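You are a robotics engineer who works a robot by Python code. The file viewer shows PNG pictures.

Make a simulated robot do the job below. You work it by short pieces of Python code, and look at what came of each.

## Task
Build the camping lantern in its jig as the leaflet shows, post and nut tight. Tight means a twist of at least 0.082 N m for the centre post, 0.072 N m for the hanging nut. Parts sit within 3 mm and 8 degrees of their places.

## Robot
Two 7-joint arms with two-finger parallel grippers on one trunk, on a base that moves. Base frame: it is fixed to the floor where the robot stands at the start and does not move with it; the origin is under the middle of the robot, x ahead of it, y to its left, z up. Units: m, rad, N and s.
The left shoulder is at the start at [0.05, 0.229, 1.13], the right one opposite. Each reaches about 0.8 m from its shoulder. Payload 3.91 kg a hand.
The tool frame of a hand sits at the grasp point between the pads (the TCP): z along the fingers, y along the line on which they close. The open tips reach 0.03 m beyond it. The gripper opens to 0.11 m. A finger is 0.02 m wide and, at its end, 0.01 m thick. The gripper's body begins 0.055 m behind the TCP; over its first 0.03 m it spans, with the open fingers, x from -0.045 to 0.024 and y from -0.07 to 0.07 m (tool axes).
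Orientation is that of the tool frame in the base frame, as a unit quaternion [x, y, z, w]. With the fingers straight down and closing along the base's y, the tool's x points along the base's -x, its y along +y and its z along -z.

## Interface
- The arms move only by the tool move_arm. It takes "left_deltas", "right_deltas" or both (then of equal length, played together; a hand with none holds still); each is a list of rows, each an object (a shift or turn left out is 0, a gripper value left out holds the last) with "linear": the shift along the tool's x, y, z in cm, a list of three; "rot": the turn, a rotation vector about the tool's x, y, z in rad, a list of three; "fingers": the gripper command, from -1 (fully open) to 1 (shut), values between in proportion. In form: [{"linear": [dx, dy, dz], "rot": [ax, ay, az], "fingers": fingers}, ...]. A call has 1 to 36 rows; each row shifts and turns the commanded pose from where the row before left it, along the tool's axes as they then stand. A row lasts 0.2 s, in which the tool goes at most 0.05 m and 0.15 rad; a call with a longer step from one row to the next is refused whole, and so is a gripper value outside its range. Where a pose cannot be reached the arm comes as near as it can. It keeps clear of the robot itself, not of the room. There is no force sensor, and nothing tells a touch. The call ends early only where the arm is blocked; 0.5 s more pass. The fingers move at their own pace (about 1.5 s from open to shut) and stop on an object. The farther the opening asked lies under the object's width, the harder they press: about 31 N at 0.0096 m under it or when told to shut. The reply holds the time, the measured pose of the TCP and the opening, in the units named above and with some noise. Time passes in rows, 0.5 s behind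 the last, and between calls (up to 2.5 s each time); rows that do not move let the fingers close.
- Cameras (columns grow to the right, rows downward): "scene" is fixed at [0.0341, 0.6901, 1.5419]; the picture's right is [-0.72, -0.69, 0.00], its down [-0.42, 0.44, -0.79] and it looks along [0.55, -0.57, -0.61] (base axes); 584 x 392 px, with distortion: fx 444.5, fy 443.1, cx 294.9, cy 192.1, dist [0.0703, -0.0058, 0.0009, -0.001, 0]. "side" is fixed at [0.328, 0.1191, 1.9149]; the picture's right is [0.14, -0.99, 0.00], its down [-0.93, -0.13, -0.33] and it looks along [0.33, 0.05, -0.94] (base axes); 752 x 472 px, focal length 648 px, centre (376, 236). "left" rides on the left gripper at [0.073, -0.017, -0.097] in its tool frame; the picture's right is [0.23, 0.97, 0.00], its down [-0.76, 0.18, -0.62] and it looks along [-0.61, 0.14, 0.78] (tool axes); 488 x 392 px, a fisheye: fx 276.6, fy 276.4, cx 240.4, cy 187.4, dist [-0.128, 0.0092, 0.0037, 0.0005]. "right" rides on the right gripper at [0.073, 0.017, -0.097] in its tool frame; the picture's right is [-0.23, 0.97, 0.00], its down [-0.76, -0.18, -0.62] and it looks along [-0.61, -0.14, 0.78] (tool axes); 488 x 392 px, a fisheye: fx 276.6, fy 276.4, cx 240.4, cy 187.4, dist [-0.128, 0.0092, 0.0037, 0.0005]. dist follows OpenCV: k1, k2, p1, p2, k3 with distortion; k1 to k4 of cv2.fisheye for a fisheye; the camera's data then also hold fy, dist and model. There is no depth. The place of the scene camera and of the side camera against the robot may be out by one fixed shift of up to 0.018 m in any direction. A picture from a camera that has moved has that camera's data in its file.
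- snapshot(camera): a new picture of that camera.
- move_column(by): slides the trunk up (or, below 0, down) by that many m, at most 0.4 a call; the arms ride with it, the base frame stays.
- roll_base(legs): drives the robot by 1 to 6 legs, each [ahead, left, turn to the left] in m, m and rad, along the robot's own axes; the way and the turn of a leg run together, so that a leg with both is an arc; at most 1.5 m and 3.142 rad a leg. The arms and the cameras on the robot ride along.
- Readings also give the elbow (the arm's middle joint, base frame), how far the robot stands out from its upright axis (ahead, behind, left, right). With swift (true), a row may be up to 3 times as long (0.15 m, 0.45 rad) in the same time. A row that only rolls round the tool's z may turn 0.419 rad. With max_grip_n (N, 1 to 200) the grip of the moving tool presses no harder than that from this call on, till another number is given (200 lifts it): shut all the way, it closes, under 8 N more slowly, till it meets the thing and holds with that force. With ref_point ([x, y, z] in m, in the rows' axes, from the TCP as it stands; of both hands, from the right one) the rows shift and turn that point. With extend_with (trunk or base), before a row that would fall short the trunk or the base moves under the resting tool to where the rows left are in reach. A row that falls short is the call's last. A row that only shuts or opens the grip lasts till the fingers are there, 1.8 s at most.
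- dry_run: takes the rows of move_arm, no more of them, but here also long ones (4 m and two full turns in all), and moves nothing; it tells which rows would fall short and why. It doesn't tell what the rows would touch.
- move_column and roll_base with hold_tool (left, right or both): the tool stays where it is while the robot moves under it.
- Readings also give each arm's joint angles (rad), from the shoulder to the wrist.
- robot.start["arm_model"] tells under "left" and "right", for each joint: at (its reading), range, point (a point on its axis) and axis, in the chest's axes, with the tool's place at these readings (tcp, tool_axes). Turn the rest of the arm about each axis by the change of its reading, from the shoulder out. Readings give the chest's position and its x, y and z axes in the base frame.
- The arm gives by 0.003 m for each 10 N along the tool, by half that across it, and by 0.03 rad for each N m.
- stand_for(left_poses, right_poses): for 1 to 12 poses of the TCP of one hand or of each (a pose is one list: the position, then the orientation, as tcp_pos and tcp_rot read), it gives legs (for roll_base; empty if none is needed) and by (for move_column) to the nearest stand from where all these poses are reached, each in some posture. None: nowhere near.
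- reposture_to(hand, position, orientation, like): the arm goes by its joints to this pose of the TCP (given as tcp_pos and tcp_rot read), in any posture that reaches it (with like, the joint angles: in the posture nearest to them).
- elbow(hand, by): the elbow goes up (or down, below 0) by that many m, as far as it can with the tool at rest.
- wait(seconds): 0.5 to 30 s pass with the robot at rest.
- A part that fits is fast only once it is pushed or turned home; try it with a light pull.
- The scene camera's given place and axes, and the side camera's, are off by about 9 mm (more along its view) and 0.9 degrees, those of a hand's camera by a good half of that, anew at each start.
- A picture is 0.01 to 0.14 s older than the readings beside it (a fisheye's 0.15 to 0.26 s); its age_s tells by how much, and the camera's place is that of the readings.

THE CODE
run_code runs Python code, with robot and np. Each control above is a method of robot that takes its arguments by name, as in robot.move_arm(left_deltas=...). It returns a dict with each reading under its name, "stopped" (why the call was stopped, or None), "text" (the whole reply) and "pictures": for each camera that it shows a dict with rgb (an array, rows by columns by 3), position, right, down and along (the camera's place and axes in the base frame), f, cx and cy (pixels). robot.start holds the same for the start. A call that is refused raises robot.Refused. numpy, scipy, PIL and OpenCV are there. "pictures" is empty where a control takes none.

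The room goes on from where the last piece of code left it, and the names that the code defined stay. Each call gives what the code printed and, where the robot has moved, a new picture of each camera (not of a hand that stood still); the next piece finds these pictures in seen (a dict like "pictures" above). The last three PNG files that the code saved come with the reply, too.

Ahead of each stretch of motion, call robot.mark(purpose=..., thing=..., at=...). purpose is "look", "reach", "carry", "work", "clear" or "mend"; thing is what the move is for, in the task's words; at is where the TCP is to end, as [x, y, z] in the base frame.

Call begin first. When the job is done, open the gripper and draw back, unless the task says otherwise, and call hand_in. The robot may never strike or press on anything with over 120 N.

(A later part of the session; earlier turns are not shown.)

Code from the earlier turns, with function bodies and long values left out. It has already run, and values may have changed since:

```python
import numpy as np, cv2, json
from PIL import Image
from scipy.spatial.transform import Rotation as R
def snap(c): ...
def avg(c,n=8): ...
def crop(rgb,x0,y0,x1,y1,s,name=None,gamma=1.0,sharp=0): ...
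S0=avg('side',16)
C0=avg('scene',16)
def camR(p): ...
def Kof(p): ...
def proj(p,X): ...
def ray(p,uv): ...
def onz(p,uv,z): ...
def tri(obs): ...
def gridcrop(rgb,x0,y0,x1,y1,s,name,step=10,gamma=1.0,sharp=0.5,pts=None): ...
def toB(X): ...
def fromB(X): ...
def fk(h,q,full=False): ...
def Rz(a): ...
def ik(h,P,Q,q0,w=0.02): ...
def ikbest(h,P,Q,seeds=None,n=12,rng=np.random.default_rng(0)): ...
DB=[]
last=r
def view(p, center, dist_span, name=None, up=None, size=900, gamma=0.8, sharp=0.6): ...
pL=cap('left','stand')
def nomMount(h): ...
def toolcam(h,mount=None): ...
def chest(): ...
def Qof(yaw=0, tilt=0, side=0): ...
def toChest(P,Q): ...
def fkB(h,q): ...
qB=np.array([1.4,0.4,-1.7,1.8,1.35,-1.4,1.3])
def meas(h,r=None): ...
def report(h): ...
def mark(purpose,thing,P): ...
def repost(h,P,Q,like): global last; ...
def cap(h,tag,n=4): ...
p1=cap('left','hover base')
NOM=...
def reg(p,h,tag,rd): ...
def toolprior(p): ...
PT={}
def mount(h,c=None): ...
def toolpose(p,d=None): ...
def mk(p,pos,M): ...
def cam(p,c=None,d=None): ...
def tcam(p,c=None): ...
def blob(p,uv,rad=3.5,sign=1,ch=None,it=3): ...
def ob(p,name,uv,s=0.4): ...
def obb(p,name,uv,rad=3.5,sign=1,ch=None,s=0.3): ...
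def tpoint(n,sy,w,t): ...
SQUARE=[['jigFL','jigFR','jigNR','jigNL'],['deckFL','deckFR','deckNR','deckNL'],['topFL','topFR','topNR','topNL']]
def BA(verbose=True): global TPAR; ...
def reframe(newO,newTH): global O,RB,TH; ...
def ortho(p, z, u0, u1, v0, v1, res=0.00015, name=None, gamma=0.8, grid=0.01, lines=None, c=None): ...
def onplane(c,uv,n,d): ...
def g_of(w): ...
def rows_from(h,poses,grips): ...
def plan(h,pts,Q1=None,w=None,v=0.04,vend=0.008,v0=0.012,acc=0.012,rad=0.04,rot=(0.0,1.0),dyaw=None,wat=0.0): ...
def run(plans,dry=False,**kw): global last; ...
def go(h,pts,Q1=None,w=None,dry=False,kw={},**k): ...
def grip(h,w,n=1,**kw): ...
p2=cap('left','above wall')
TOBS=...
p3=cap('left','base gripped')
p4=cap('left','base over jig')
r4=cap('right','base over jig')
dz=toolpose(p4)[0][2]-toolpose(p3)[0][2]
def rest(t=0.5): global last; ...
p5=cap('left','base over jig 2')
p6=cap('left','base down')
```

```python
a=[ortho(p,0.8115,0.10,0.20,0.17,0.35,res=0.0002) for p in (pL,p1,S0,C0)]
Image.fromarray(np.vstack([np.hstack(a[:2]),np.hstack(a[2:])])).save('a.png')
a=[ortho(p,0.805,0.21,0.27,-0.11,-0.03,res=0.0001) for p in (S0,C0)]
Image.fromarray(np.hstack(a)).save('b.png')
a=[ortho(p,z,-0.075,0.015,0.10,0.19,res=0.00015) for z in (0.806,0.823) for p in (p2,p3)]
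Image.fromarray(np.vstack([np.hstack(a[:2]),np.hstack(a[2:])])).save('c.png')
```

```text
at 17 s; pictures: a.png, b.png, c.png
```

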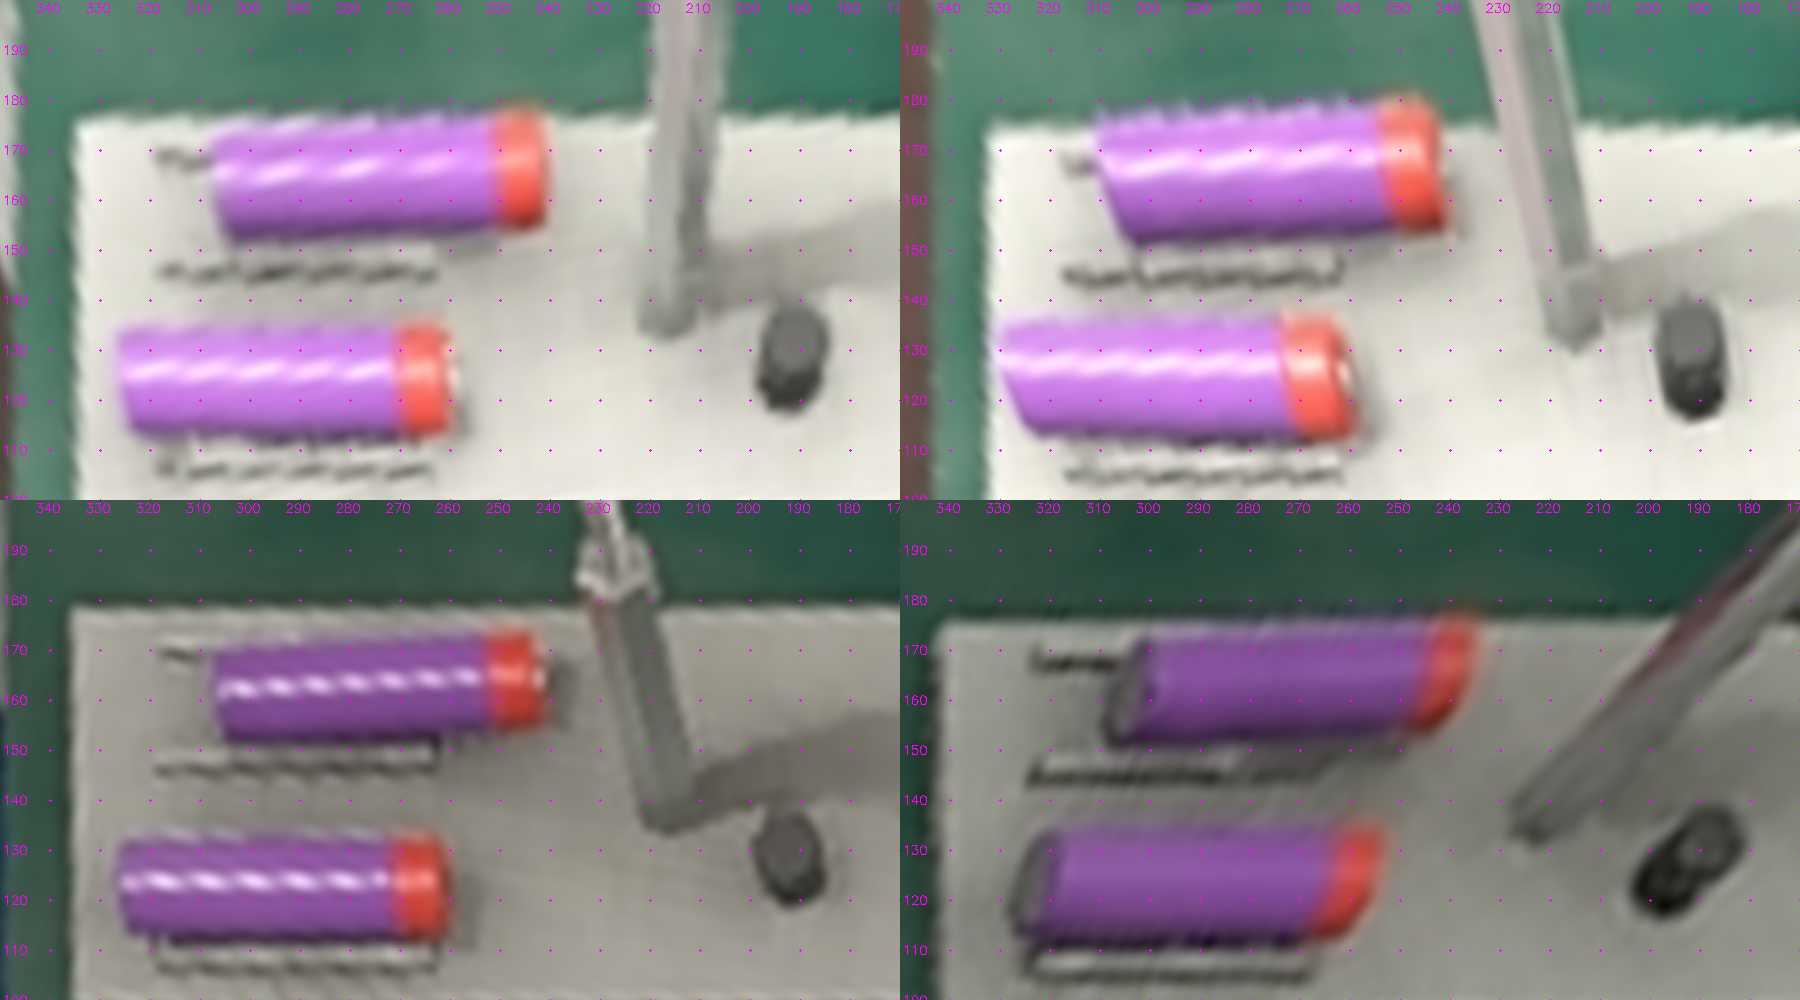

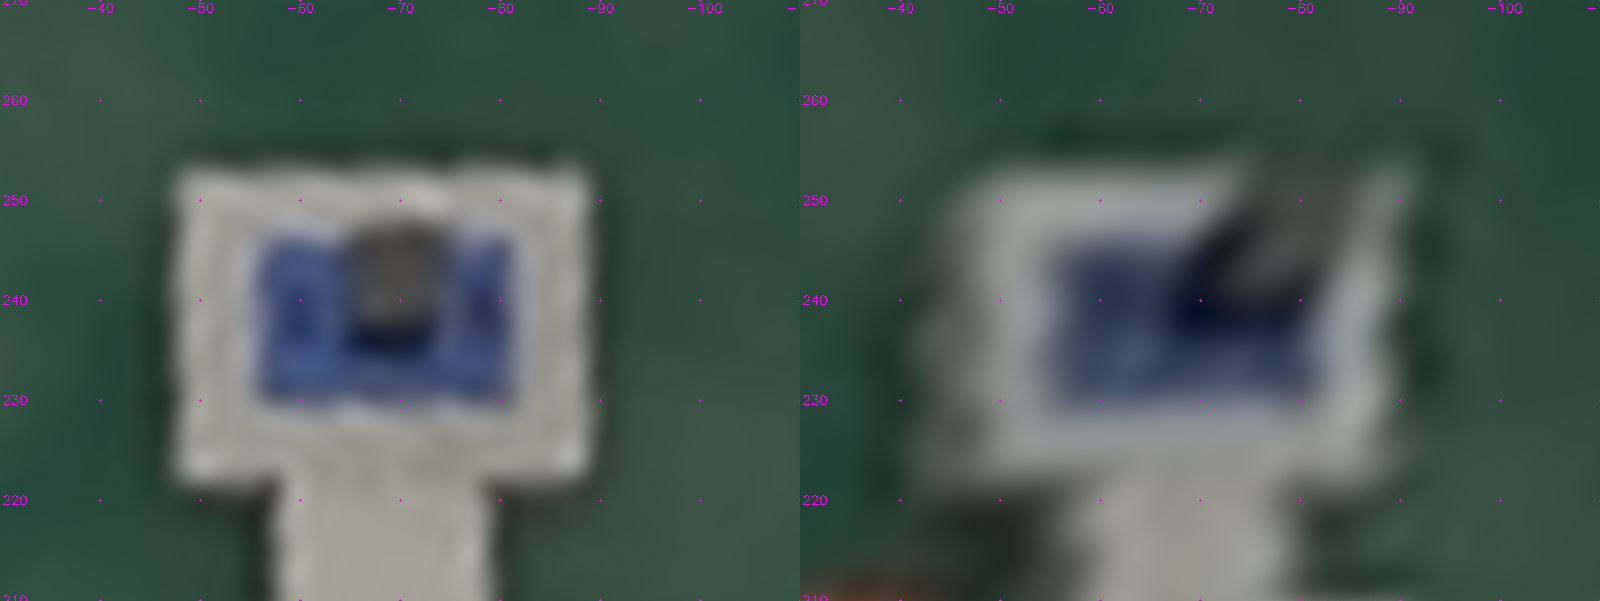

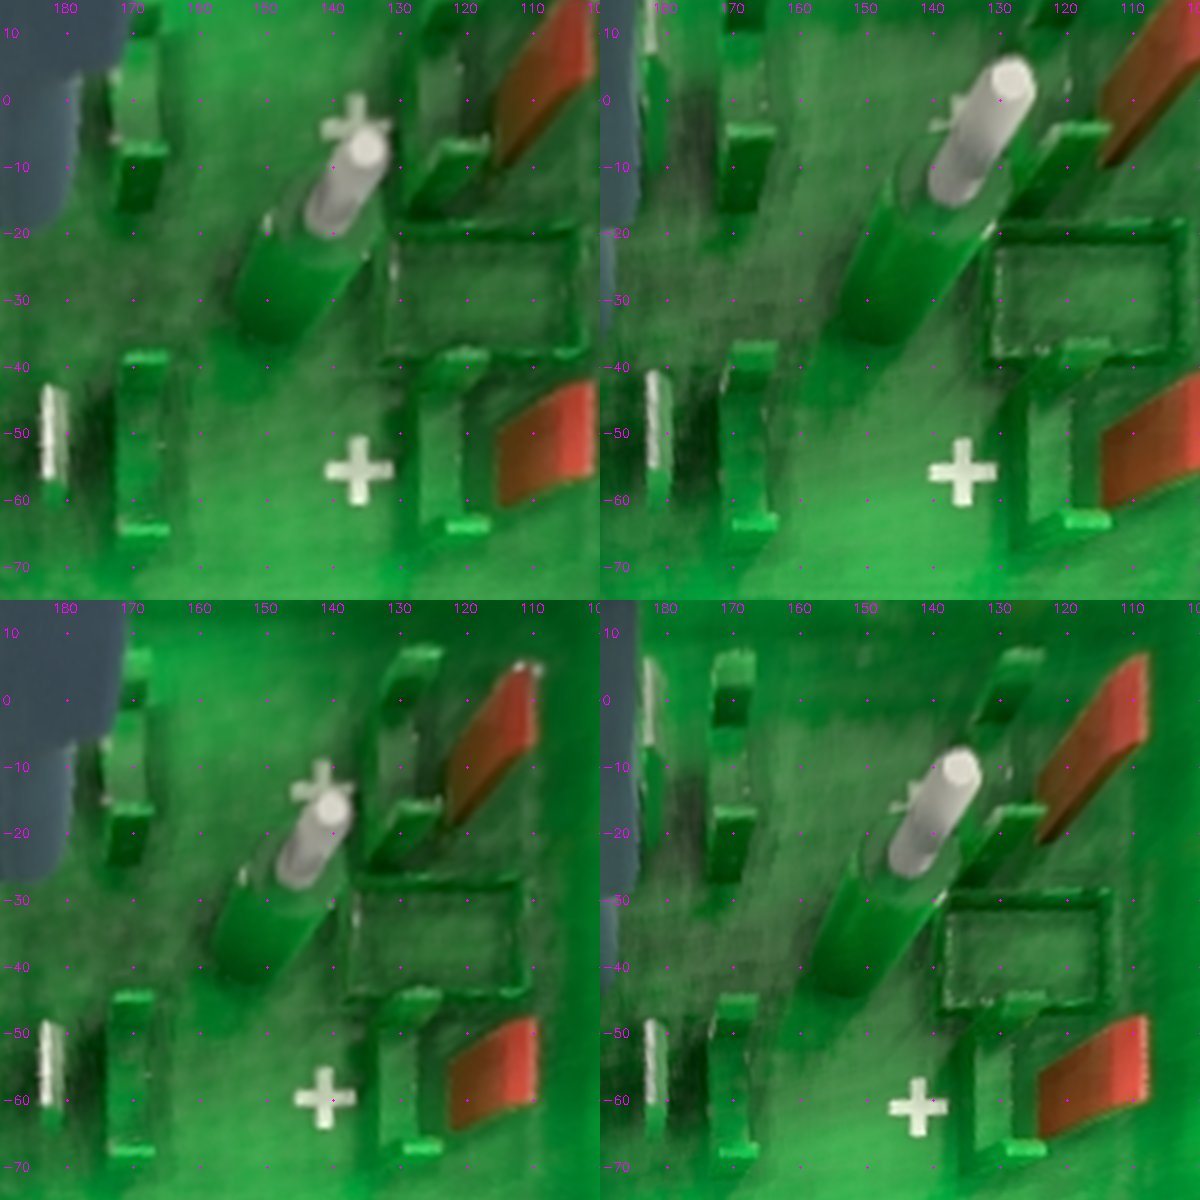

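```python
mark('clear','lantern base tray',[0.0003,0.057,0.90])
grip('left',0.014)
mark('reach','battery cell',[0.1225,0.300,0.90])
go('left',[[0.0003,0.057,0.915],[0.10,0.29,0.925],[0.1225,0.300,0.90]],Qof(-90),w=0.03,wat=0.3,rot=(0.15,0.95),rad=0.03)
rest()
p7=cap('left','above cells')
P=[0.238,-0.0685,0.97]
o=ikbest('right',*toChest(P,Qof(0)),seeds=[qB]); qR=o[0][1]; print(o)
q0=np.array(last['right_joint angles'])
for s in np.linspace(0,1,11):
    P_,Q,pts=fkB('right',q0+(qR-q0)*s); print(round(s,1),P_,Q[:,2],pts[3])
gridcrop(p7['rgb'],0,0,488,280,3,'a.png',step=20,gamma=0.8,pts=proj(cam(p7),[PT[n] for n in PT]))
```

```text
left t 18.0 cmd [0.0003 0.057  0.8472] meas-cmd mm [ 0.6 -1.5  0.2] rot mrad [0. 0. 2.] w 0.0143 q [1.482, 0.515, -1.785, 2.075, 1.375, -1.384, 1.578] stopped None
left t 21.4 cmd [0.1225 0.3    0.9   ] meas-cmd mm [ 1.9  0.4 -1.7] rot mrad [ 4. -2. -1.] w 0.0305 q [1.56, 1.04, -1.681, 1.723, 1.545, -1.454, -0.897] stopped None
[(np.float64(0.00018201015701193346), array([ 1.6717,  0.1601, -1.6575,  0.9725,  1.6927, -1.5689,  0.8152]), np.float64(1.2131252504566306e-06))]
0.0 [-0.0468 -0.3495  1.1101] [ 0.0007  0.0013 -1.    ] [-0.2747 -0.536   1.2388]
0.1 [-0.0076 -0.302   1.1295] [ 0.1123  0.5983 -0.7934] [-0.2798 -0.5513  1.1851]
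0.2 [ 0.0495 -0.2891  1.185 ] [ 0.2804  0.9121 -0.299 ] [-0.2675 -0.5558  1.1318]
0.3 [ 0.1216 -0.3179  1.2309] [0.4686 0.862  0.1933] [-0.2393 -0.5493  1.0851]
0.4 [ 0.2065 -0.356   1.2311] [0.672  0.6004 0.4335] [-0.1983 -0.5322  1.0501]
0.5 [ 0.2925 -0.36    1.182 ] [0.8612 0.3648 0.3538] [-0.1496 -0.5052  1.0307]
0.6 [ 0.3566 -0.3113  1.1063] [0.9563 0.2884 0.0477] [-0.0989 -0.4695  1.0286]
0.7 [ 0.3777 -0.2274  1.0315] [ 0.8815  0.3283 -0.3393] [-0.0522 -0.4266  1.0434]
0.8 [ 0.3531 -0.1446  0.9773] [ 0.639  0.344 -0.688] [-0.0147 -0.3784  1.0728]
0.9 [ 0.2994 -0.0905  0.9549] [ 0.3123  0.2326 -0.9211] [ 0.0095 -0.3267  1.1127]
1.0 [ 0.238  -0.0685  0.97  ] [ 0.  0. -1.] [ 0.0179 -0.2734  1.1581]
at 22 s; pictures: scene, left, side, a.png
```

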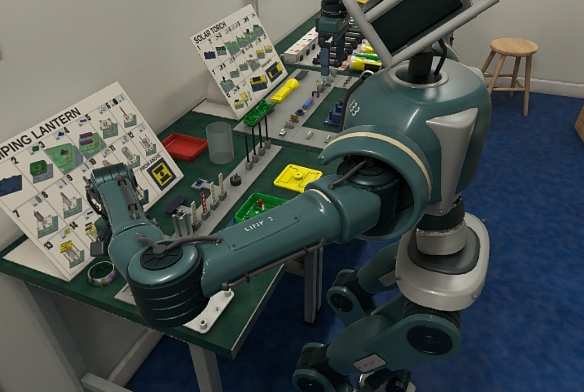

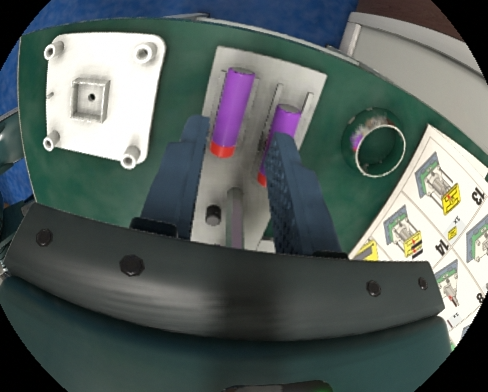

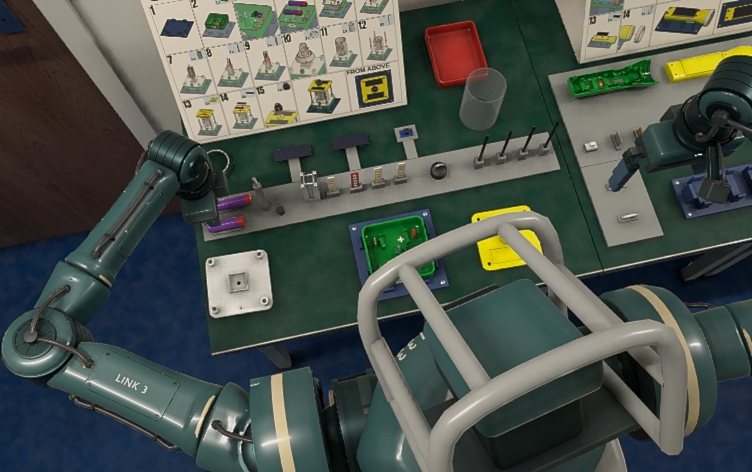

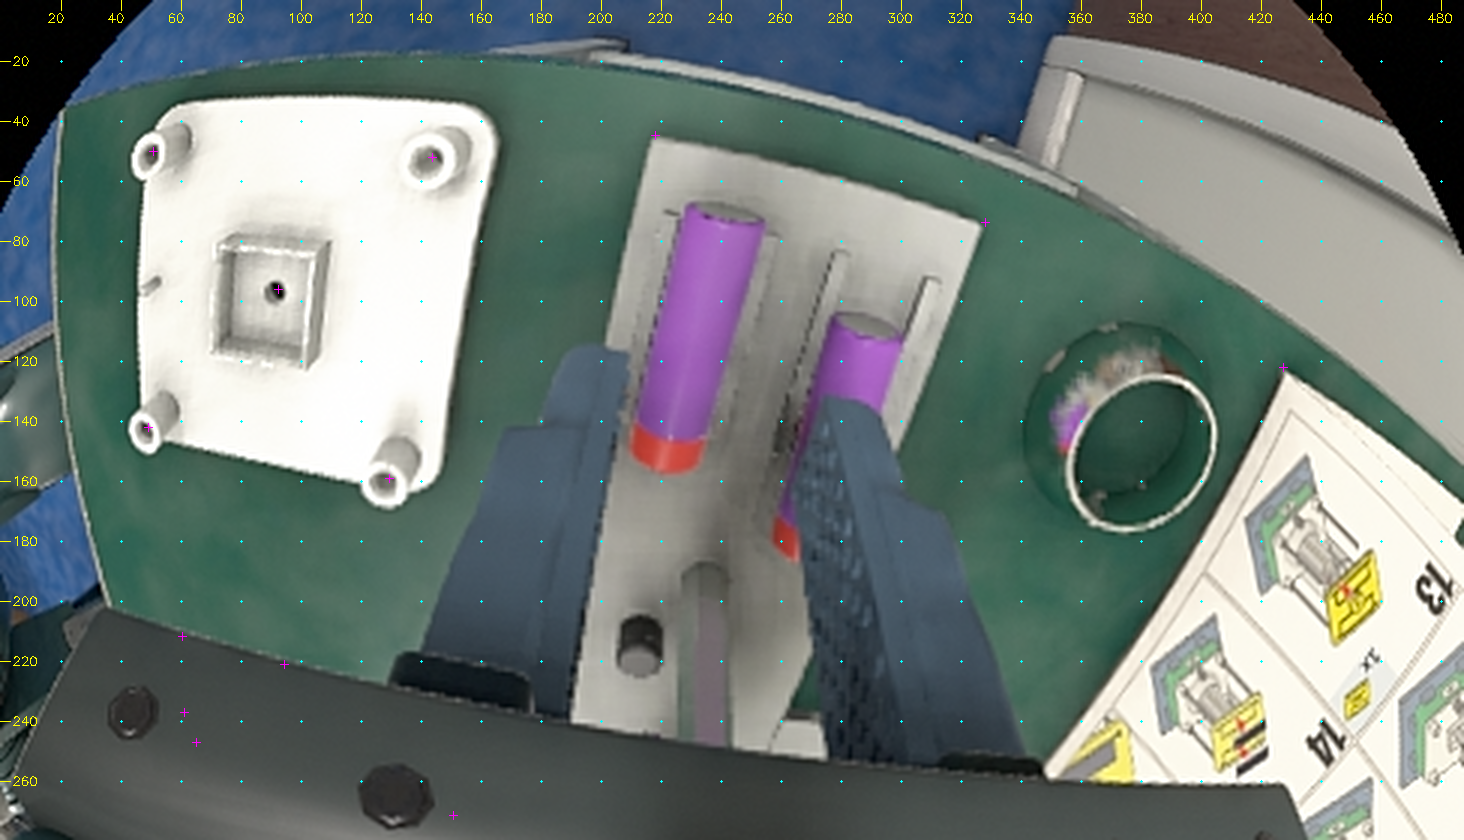

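```python
for k,uv in dict(deckNL=(49.8,51.3),deckFL=(142.8,53),deckNR=(48.3,143),deckFR=(128.3,160.3)).items(): ob(p7,k,uv,0.5)
obb(p7,'deckC',(91.3,96.8),5.5,-1,1,0.5); ob(p7,'matNL',(217.5,45.3),0.6); ob(p7,'matFL',(327.3,74.3),0.6); ob(p7,'leafBL',(428.3,122),0.8)
TOBS+=[(p7,'tn',-1,np.array([209.0,117.0]),0.0305,0.7),(p7,'tn',1,np.array([275.0,131.3]),0.0305,0.7)]
BA()
LBL,LBR=PT['leafBL'],PT['leafBR']; ex=(LBR-LBL)/np.linalg.norm(LBR-LBL)
LTR=onplane(cam(C0),(117.4,80.6),ex,LBR@ex)[0]; print(LBL,LBR,LTR)
def leaf(p,a0=0,a1=1,b0=0,b1=1,res=0.0003,gamma=1.0):
    W=np.linalg.norm(LBR-LBL);H=np.linalg.norm(LTR-LBR); A,B=np.meshgrid(np.arange(a0,a1,res/W),np.arange(b1,b0,-res/H))
    X=LBL+A[...,None]*(LBR-LBL)+B[...,None]*(LTR-LBR); uv=proj(cam(p),X.reshape(-1,3)).reshape(A.shape+(2,)).astype(np.float32)
    a=cv2.remap(np.asarray(p['rgb'],np.float32),uv[...,0],uv[...,1],cv2.INTER_LANCZOS4); return (255*(np.clip(a,0,255)/255)**gamma).astype(np.uint8)
Image.fromarray(leaf(p7,0,0.6,0,0.7,0.0002)).save('a.png')
Image.fromarray(leaf(S0,res=0.00025)).save('b.png')
Image.fromarray(leaf(C0,res=0.00025)).save('c.png')
```

```text
cost 38.787758166312656 267
left [ -8.    1.    6.8  -9.8  -3.1 -12.3] [0.4 0.3 0.8 1.5 2.  1.5]
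right [ 1.4 -2.  -3.1 -4.3 -1.  -2. ] [0.5 0.3 0.8 1.7 2.3 2.1]
side [-6.4  7.4 -5.   6.9 -5.  -4.6] [5.1 4.5 2.6 3.7 4.6 1.8]
scene [  3.   12.2   0.1   7.7  -9.2 -12.9] [3.4 2.1 4.  2.7 4.  2.1]
tool [ 24.2  45.7 -65.1  25.1   9.6   1.2  30. ]
tool rms [0.6, 0.23]
0 left stand rms 0.18 [ 0.1 -0.1 -0.7  0.8  1.9 -0.2] []
1 right stand rms 0.17 [ 0.2  0.4 -0.1 -1.1  0.1  1. ] []
2 left hover base rms 0.17 [ 0.9  0.2  0.   0.6 -1.6  0.6] []
3 side start rms 0.14 [] []
4 scene start rms 0.2 [] []
5 left start rms 0.04 [-0.2  0.  -0.2  0.2  0.8 -0. ] []
7 left above wall rms 0.19 [0.  0.2 1.  0.2 0.1 0.2] []
8 left base gripped rms 0.23 [-0.3 -0.1 -0.3 -0.1  0.2 -0.3] []
9 left base over jig rms 0.28 [-0.4 -0.5 -0.1 -0.3 -0.   0.6] []
10 right base over jig rms 0.05 [ 0.   0.  -0.1 -0.   0.   0.2] []
12 left base down rms 0.27 [-0.2 -0.2  0.2 -0.3  0.2 -0.4] []
13 left above cells rms 0.18 [ 0.   0.2 -0.3  0.2 -0.3 -0.4] []
[0.3009 0.3376 0.8019] [ 0.2996 -0.0851  0.8028] [ 0.4486 -0.0849  1.0648]
at 22 s; pictures: a.png, b.png, c.png
```

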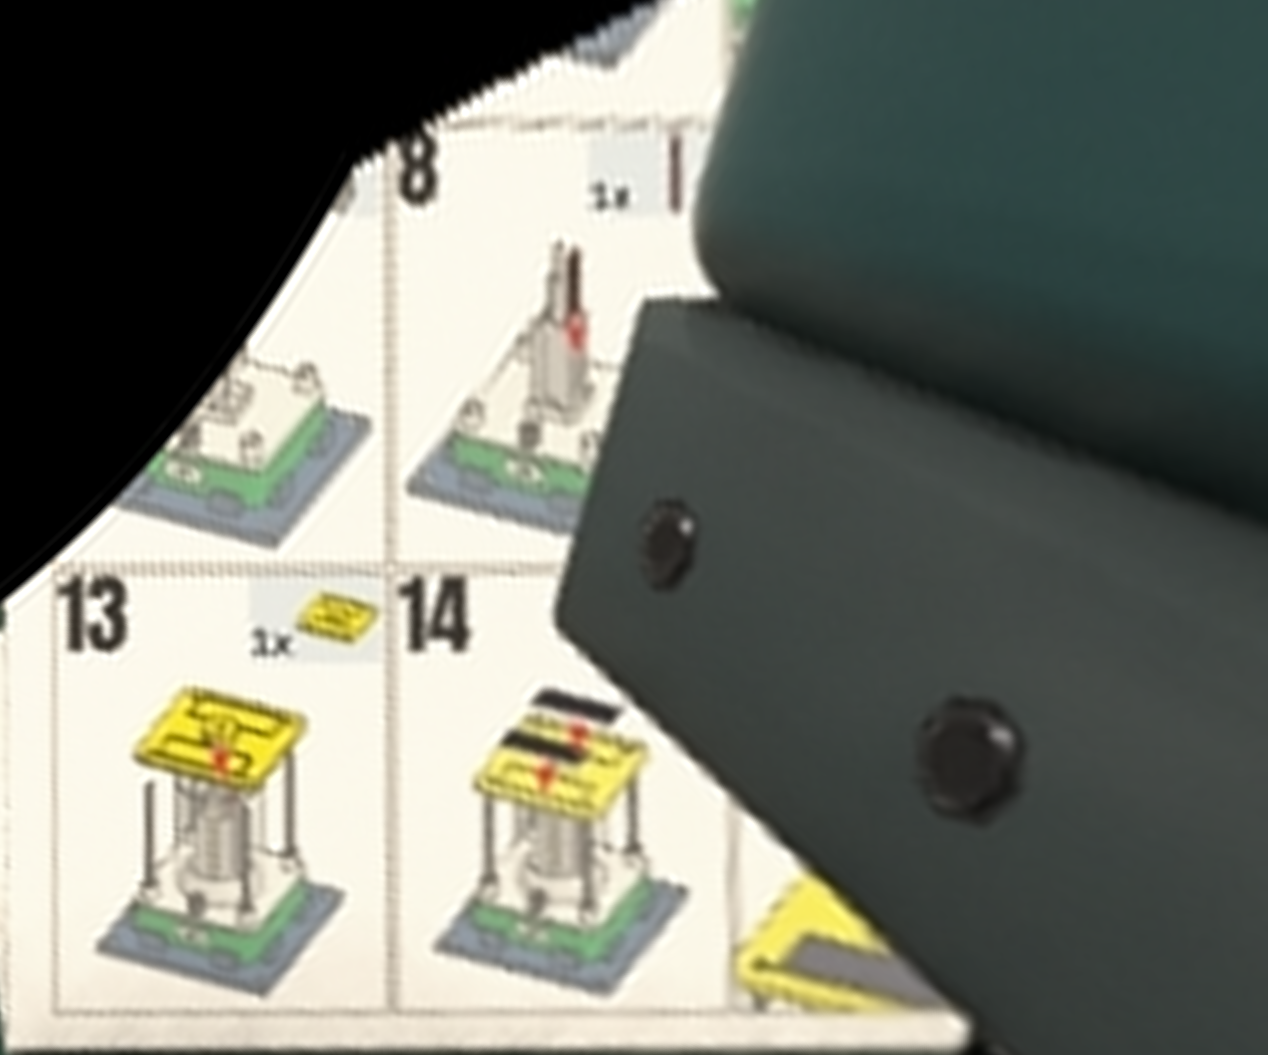

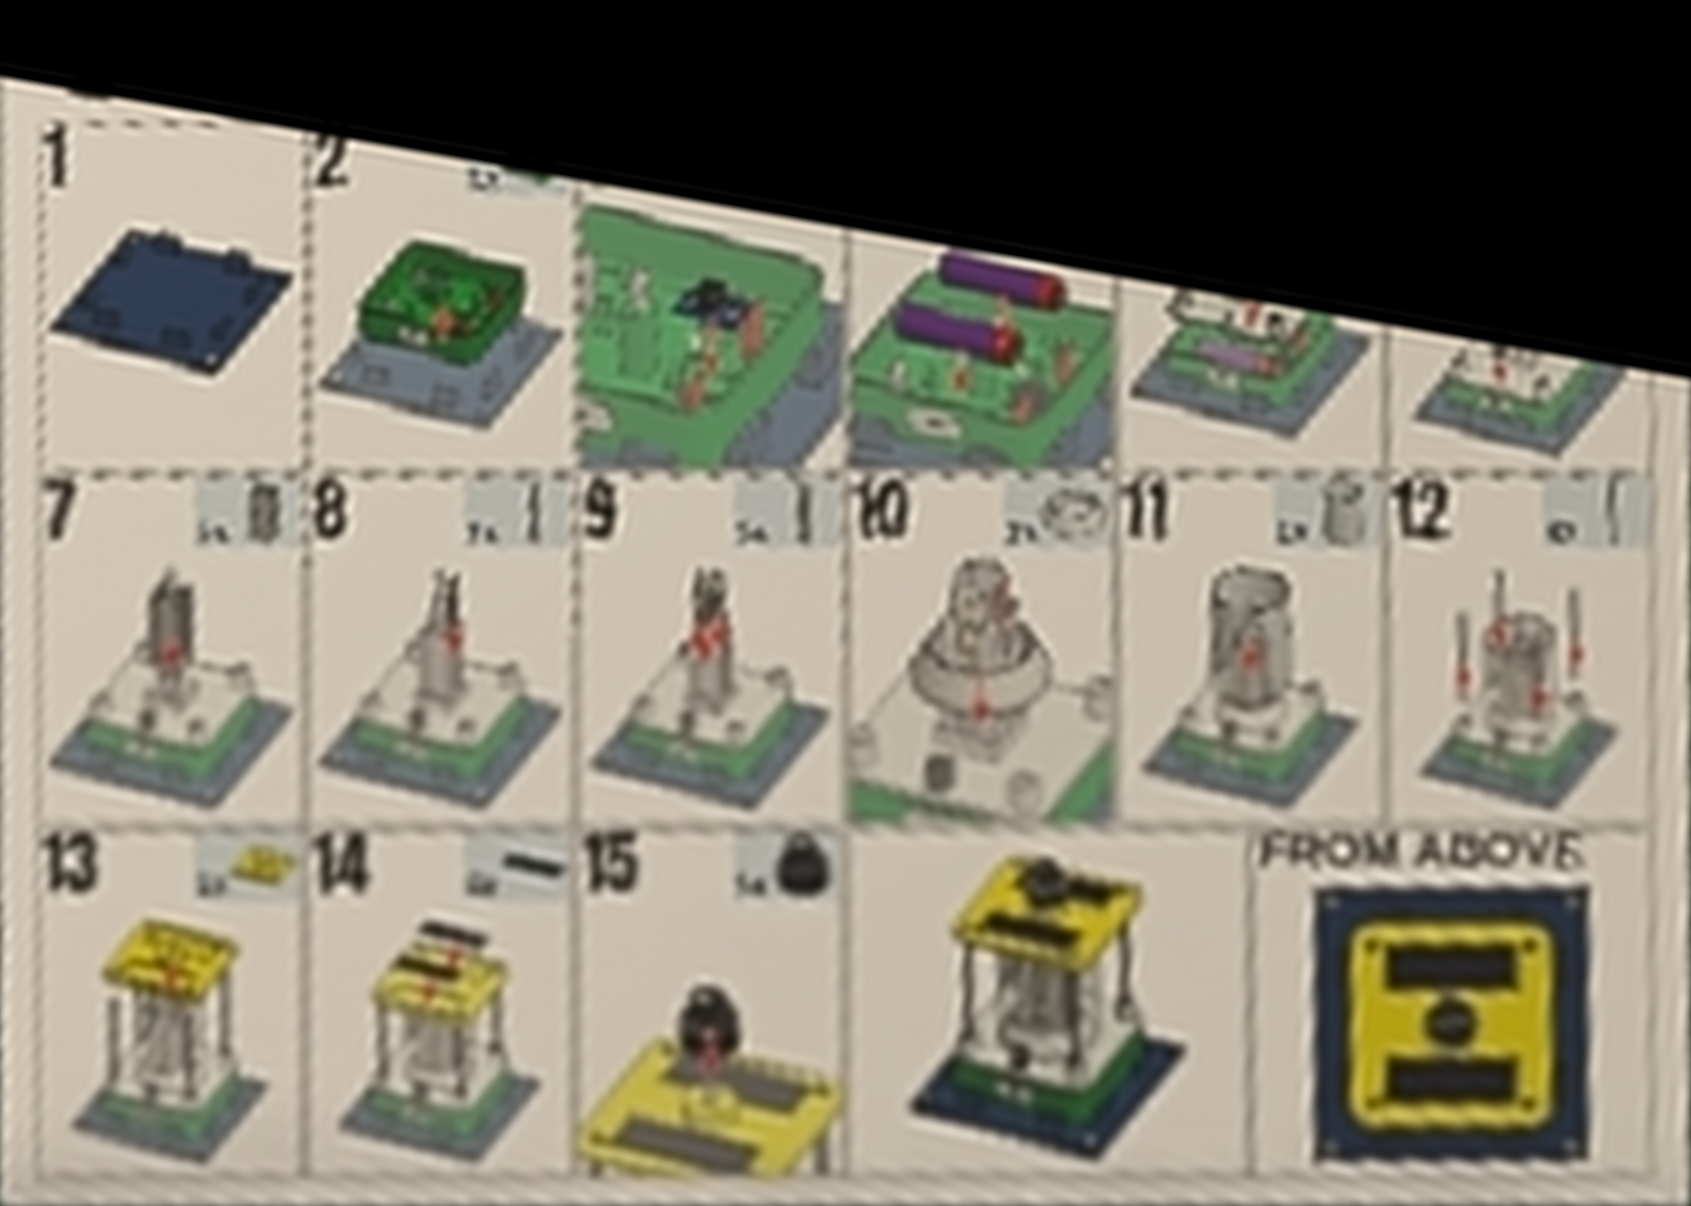

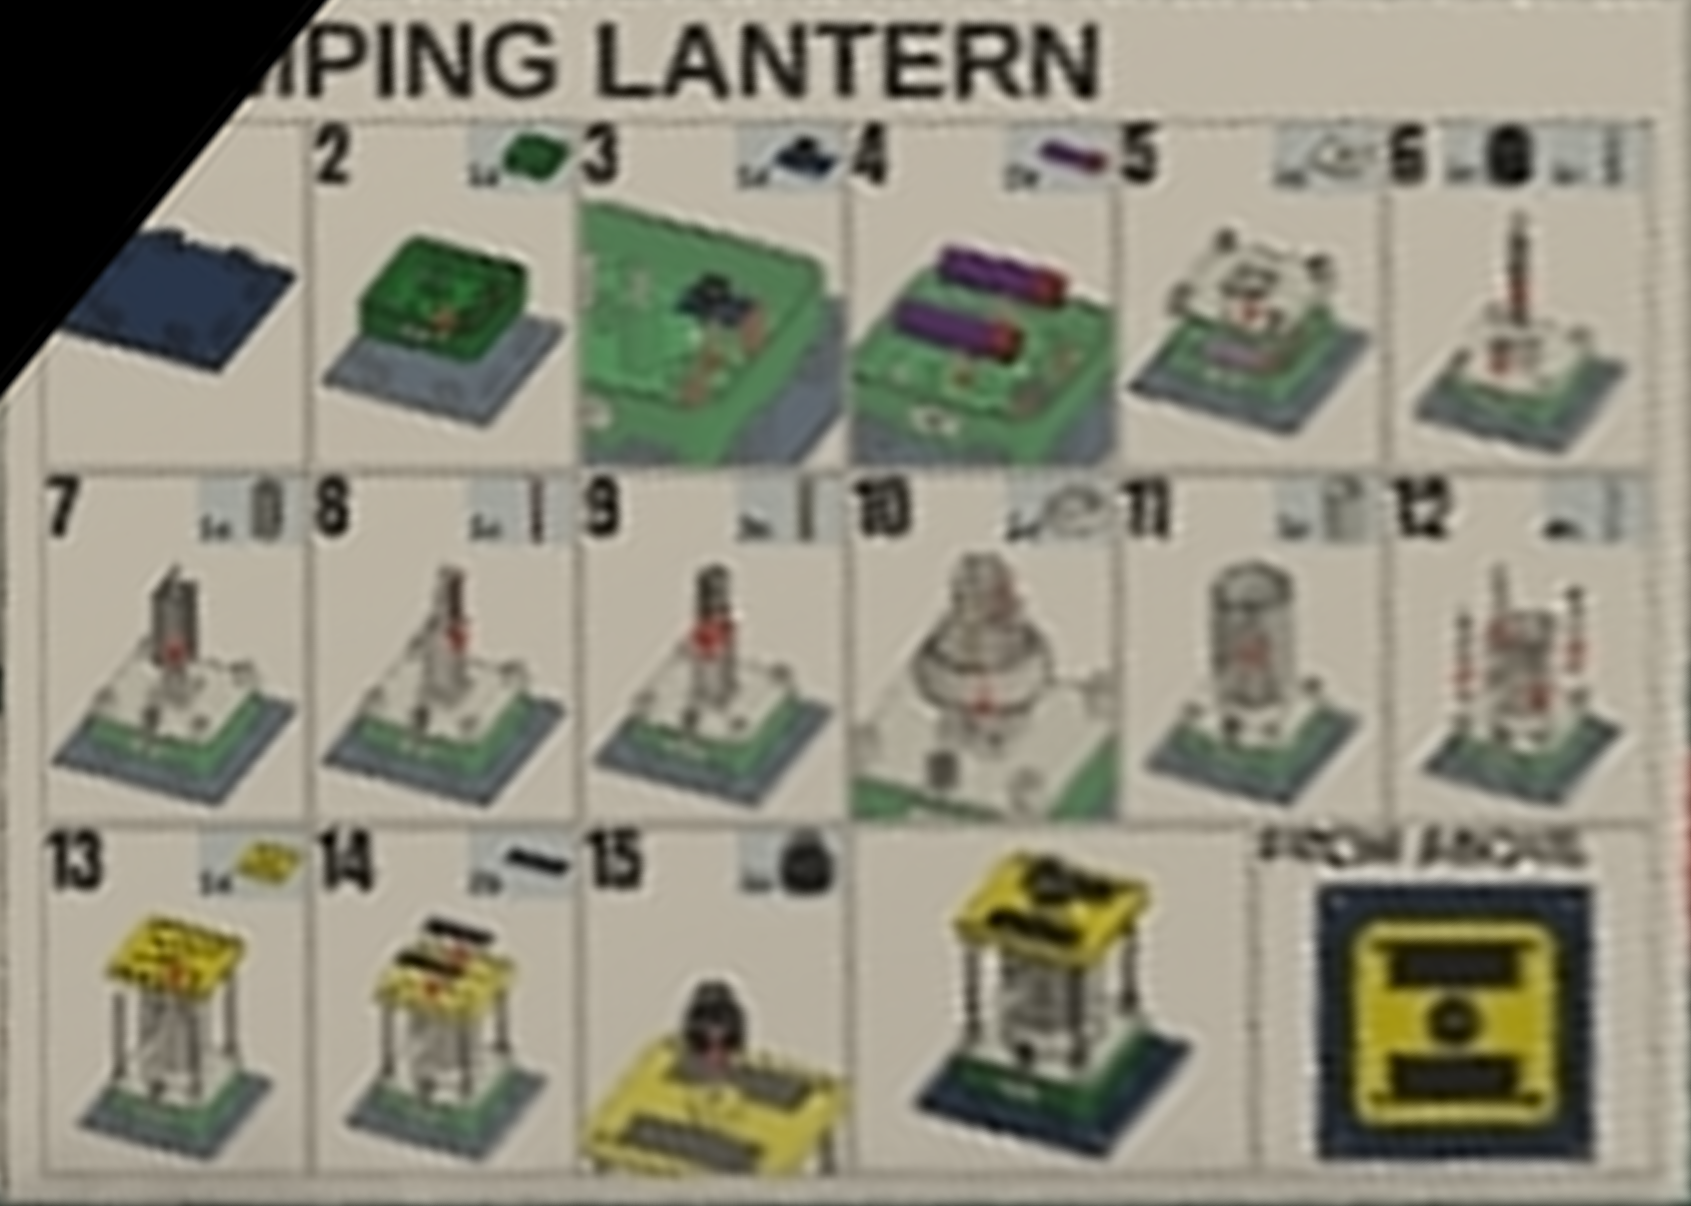

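```python
P=[0.19,-0.075,0.99]
qR=ikbest('right',*toChest(P,Qof(0)),seeds=[qB])[0][1]
mark('reach','switch board',[0.238,-0.0685,0.836])
repost('right',P,Qof(0),qR)
rest()
r1=cap('right','on way to switch')
go('right',[[0.238,-0.0685,0.93],[0.238,-0.0685,0.862]],Qof(0),w=0.02,v=0.025)
rest()
r2=cap('right','above switch')
gridcrop(r1['rgb'],0,0,488,280,3,'a.png',step=20,gamma=0.7,pts=proj(cam(r1),[PT[n] for n in PT]))
gridcrop(r2['rgb'],0,0,488,280,3,'b.png',step=20,gamma=0.7,pts=proj(cam(r2),[PT[n] for n in PT]))
ortho(r2,0.805,0.21,0.27,-0.11,-0.03,res=0.0001,name='c.png',gamma=0.6)
```

```text
right t 27.4 cmd [ 0.19  -0.075  0.99 ] meas-cmd mm [-0.2 -0.2 -0.5] rot mrad [ 2. -0.  3.] w 0.11 q [1.726, 0.302, -1.658, 1.292, 1.724, -1.569, 0.988] stopped None
time: 27.4
left_tcp_pos: [0.6866, 0.4667, 0.8986]
left_tcp_rot: [0.574, 0.819, 0.003, 0.0]
left_width: 0.0305
left_joint angles: [1.562, 1.038, -1.691, 1.724, 1.543, -1.443, -0.892]
left_elbow: [0.4, 0.5421, 1.1254]
right_tcp_pos: [0.8773, 0.136, 0.9895]
right_tcp_rot: [-0.175, 0.985, 0.001, 0.0]
right_width: 0.11
right_joint angles: [1.726, 0.302, -1.658, 1.292, 1.724, -1.569, 0.988]
right_elbow: [0.7911, -0.15, 1.1772]
trunk travel left (down, up): [-0.346, 0.157]
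robot x, y, heading: [0.3596, 0.0096, 0.355]
stands out: [0.578, 0.295, 0.551, 0.367]
chest position: [0.3581, 0.0094, 1.1312]
chest axes: [[0.9371, 0.349, 0.0004], [-0.349, 0.9371, 0.0001], [-0.0003, -0.0003, 1.0]]
right t 29.8 cmd [ 0.238  -0.0685  0.862 ] meas-cmd mm [ 0.8 -0.2 -0.9] rot mrad [ 2. -2.  5.] w 0.0199 q [1.48, 0.141, -1.717, 0.932, 1.593, -1.389, 0.799] stopped None
at 30 s; pictures: scene, right, side, a.png, b.png, c.png
```

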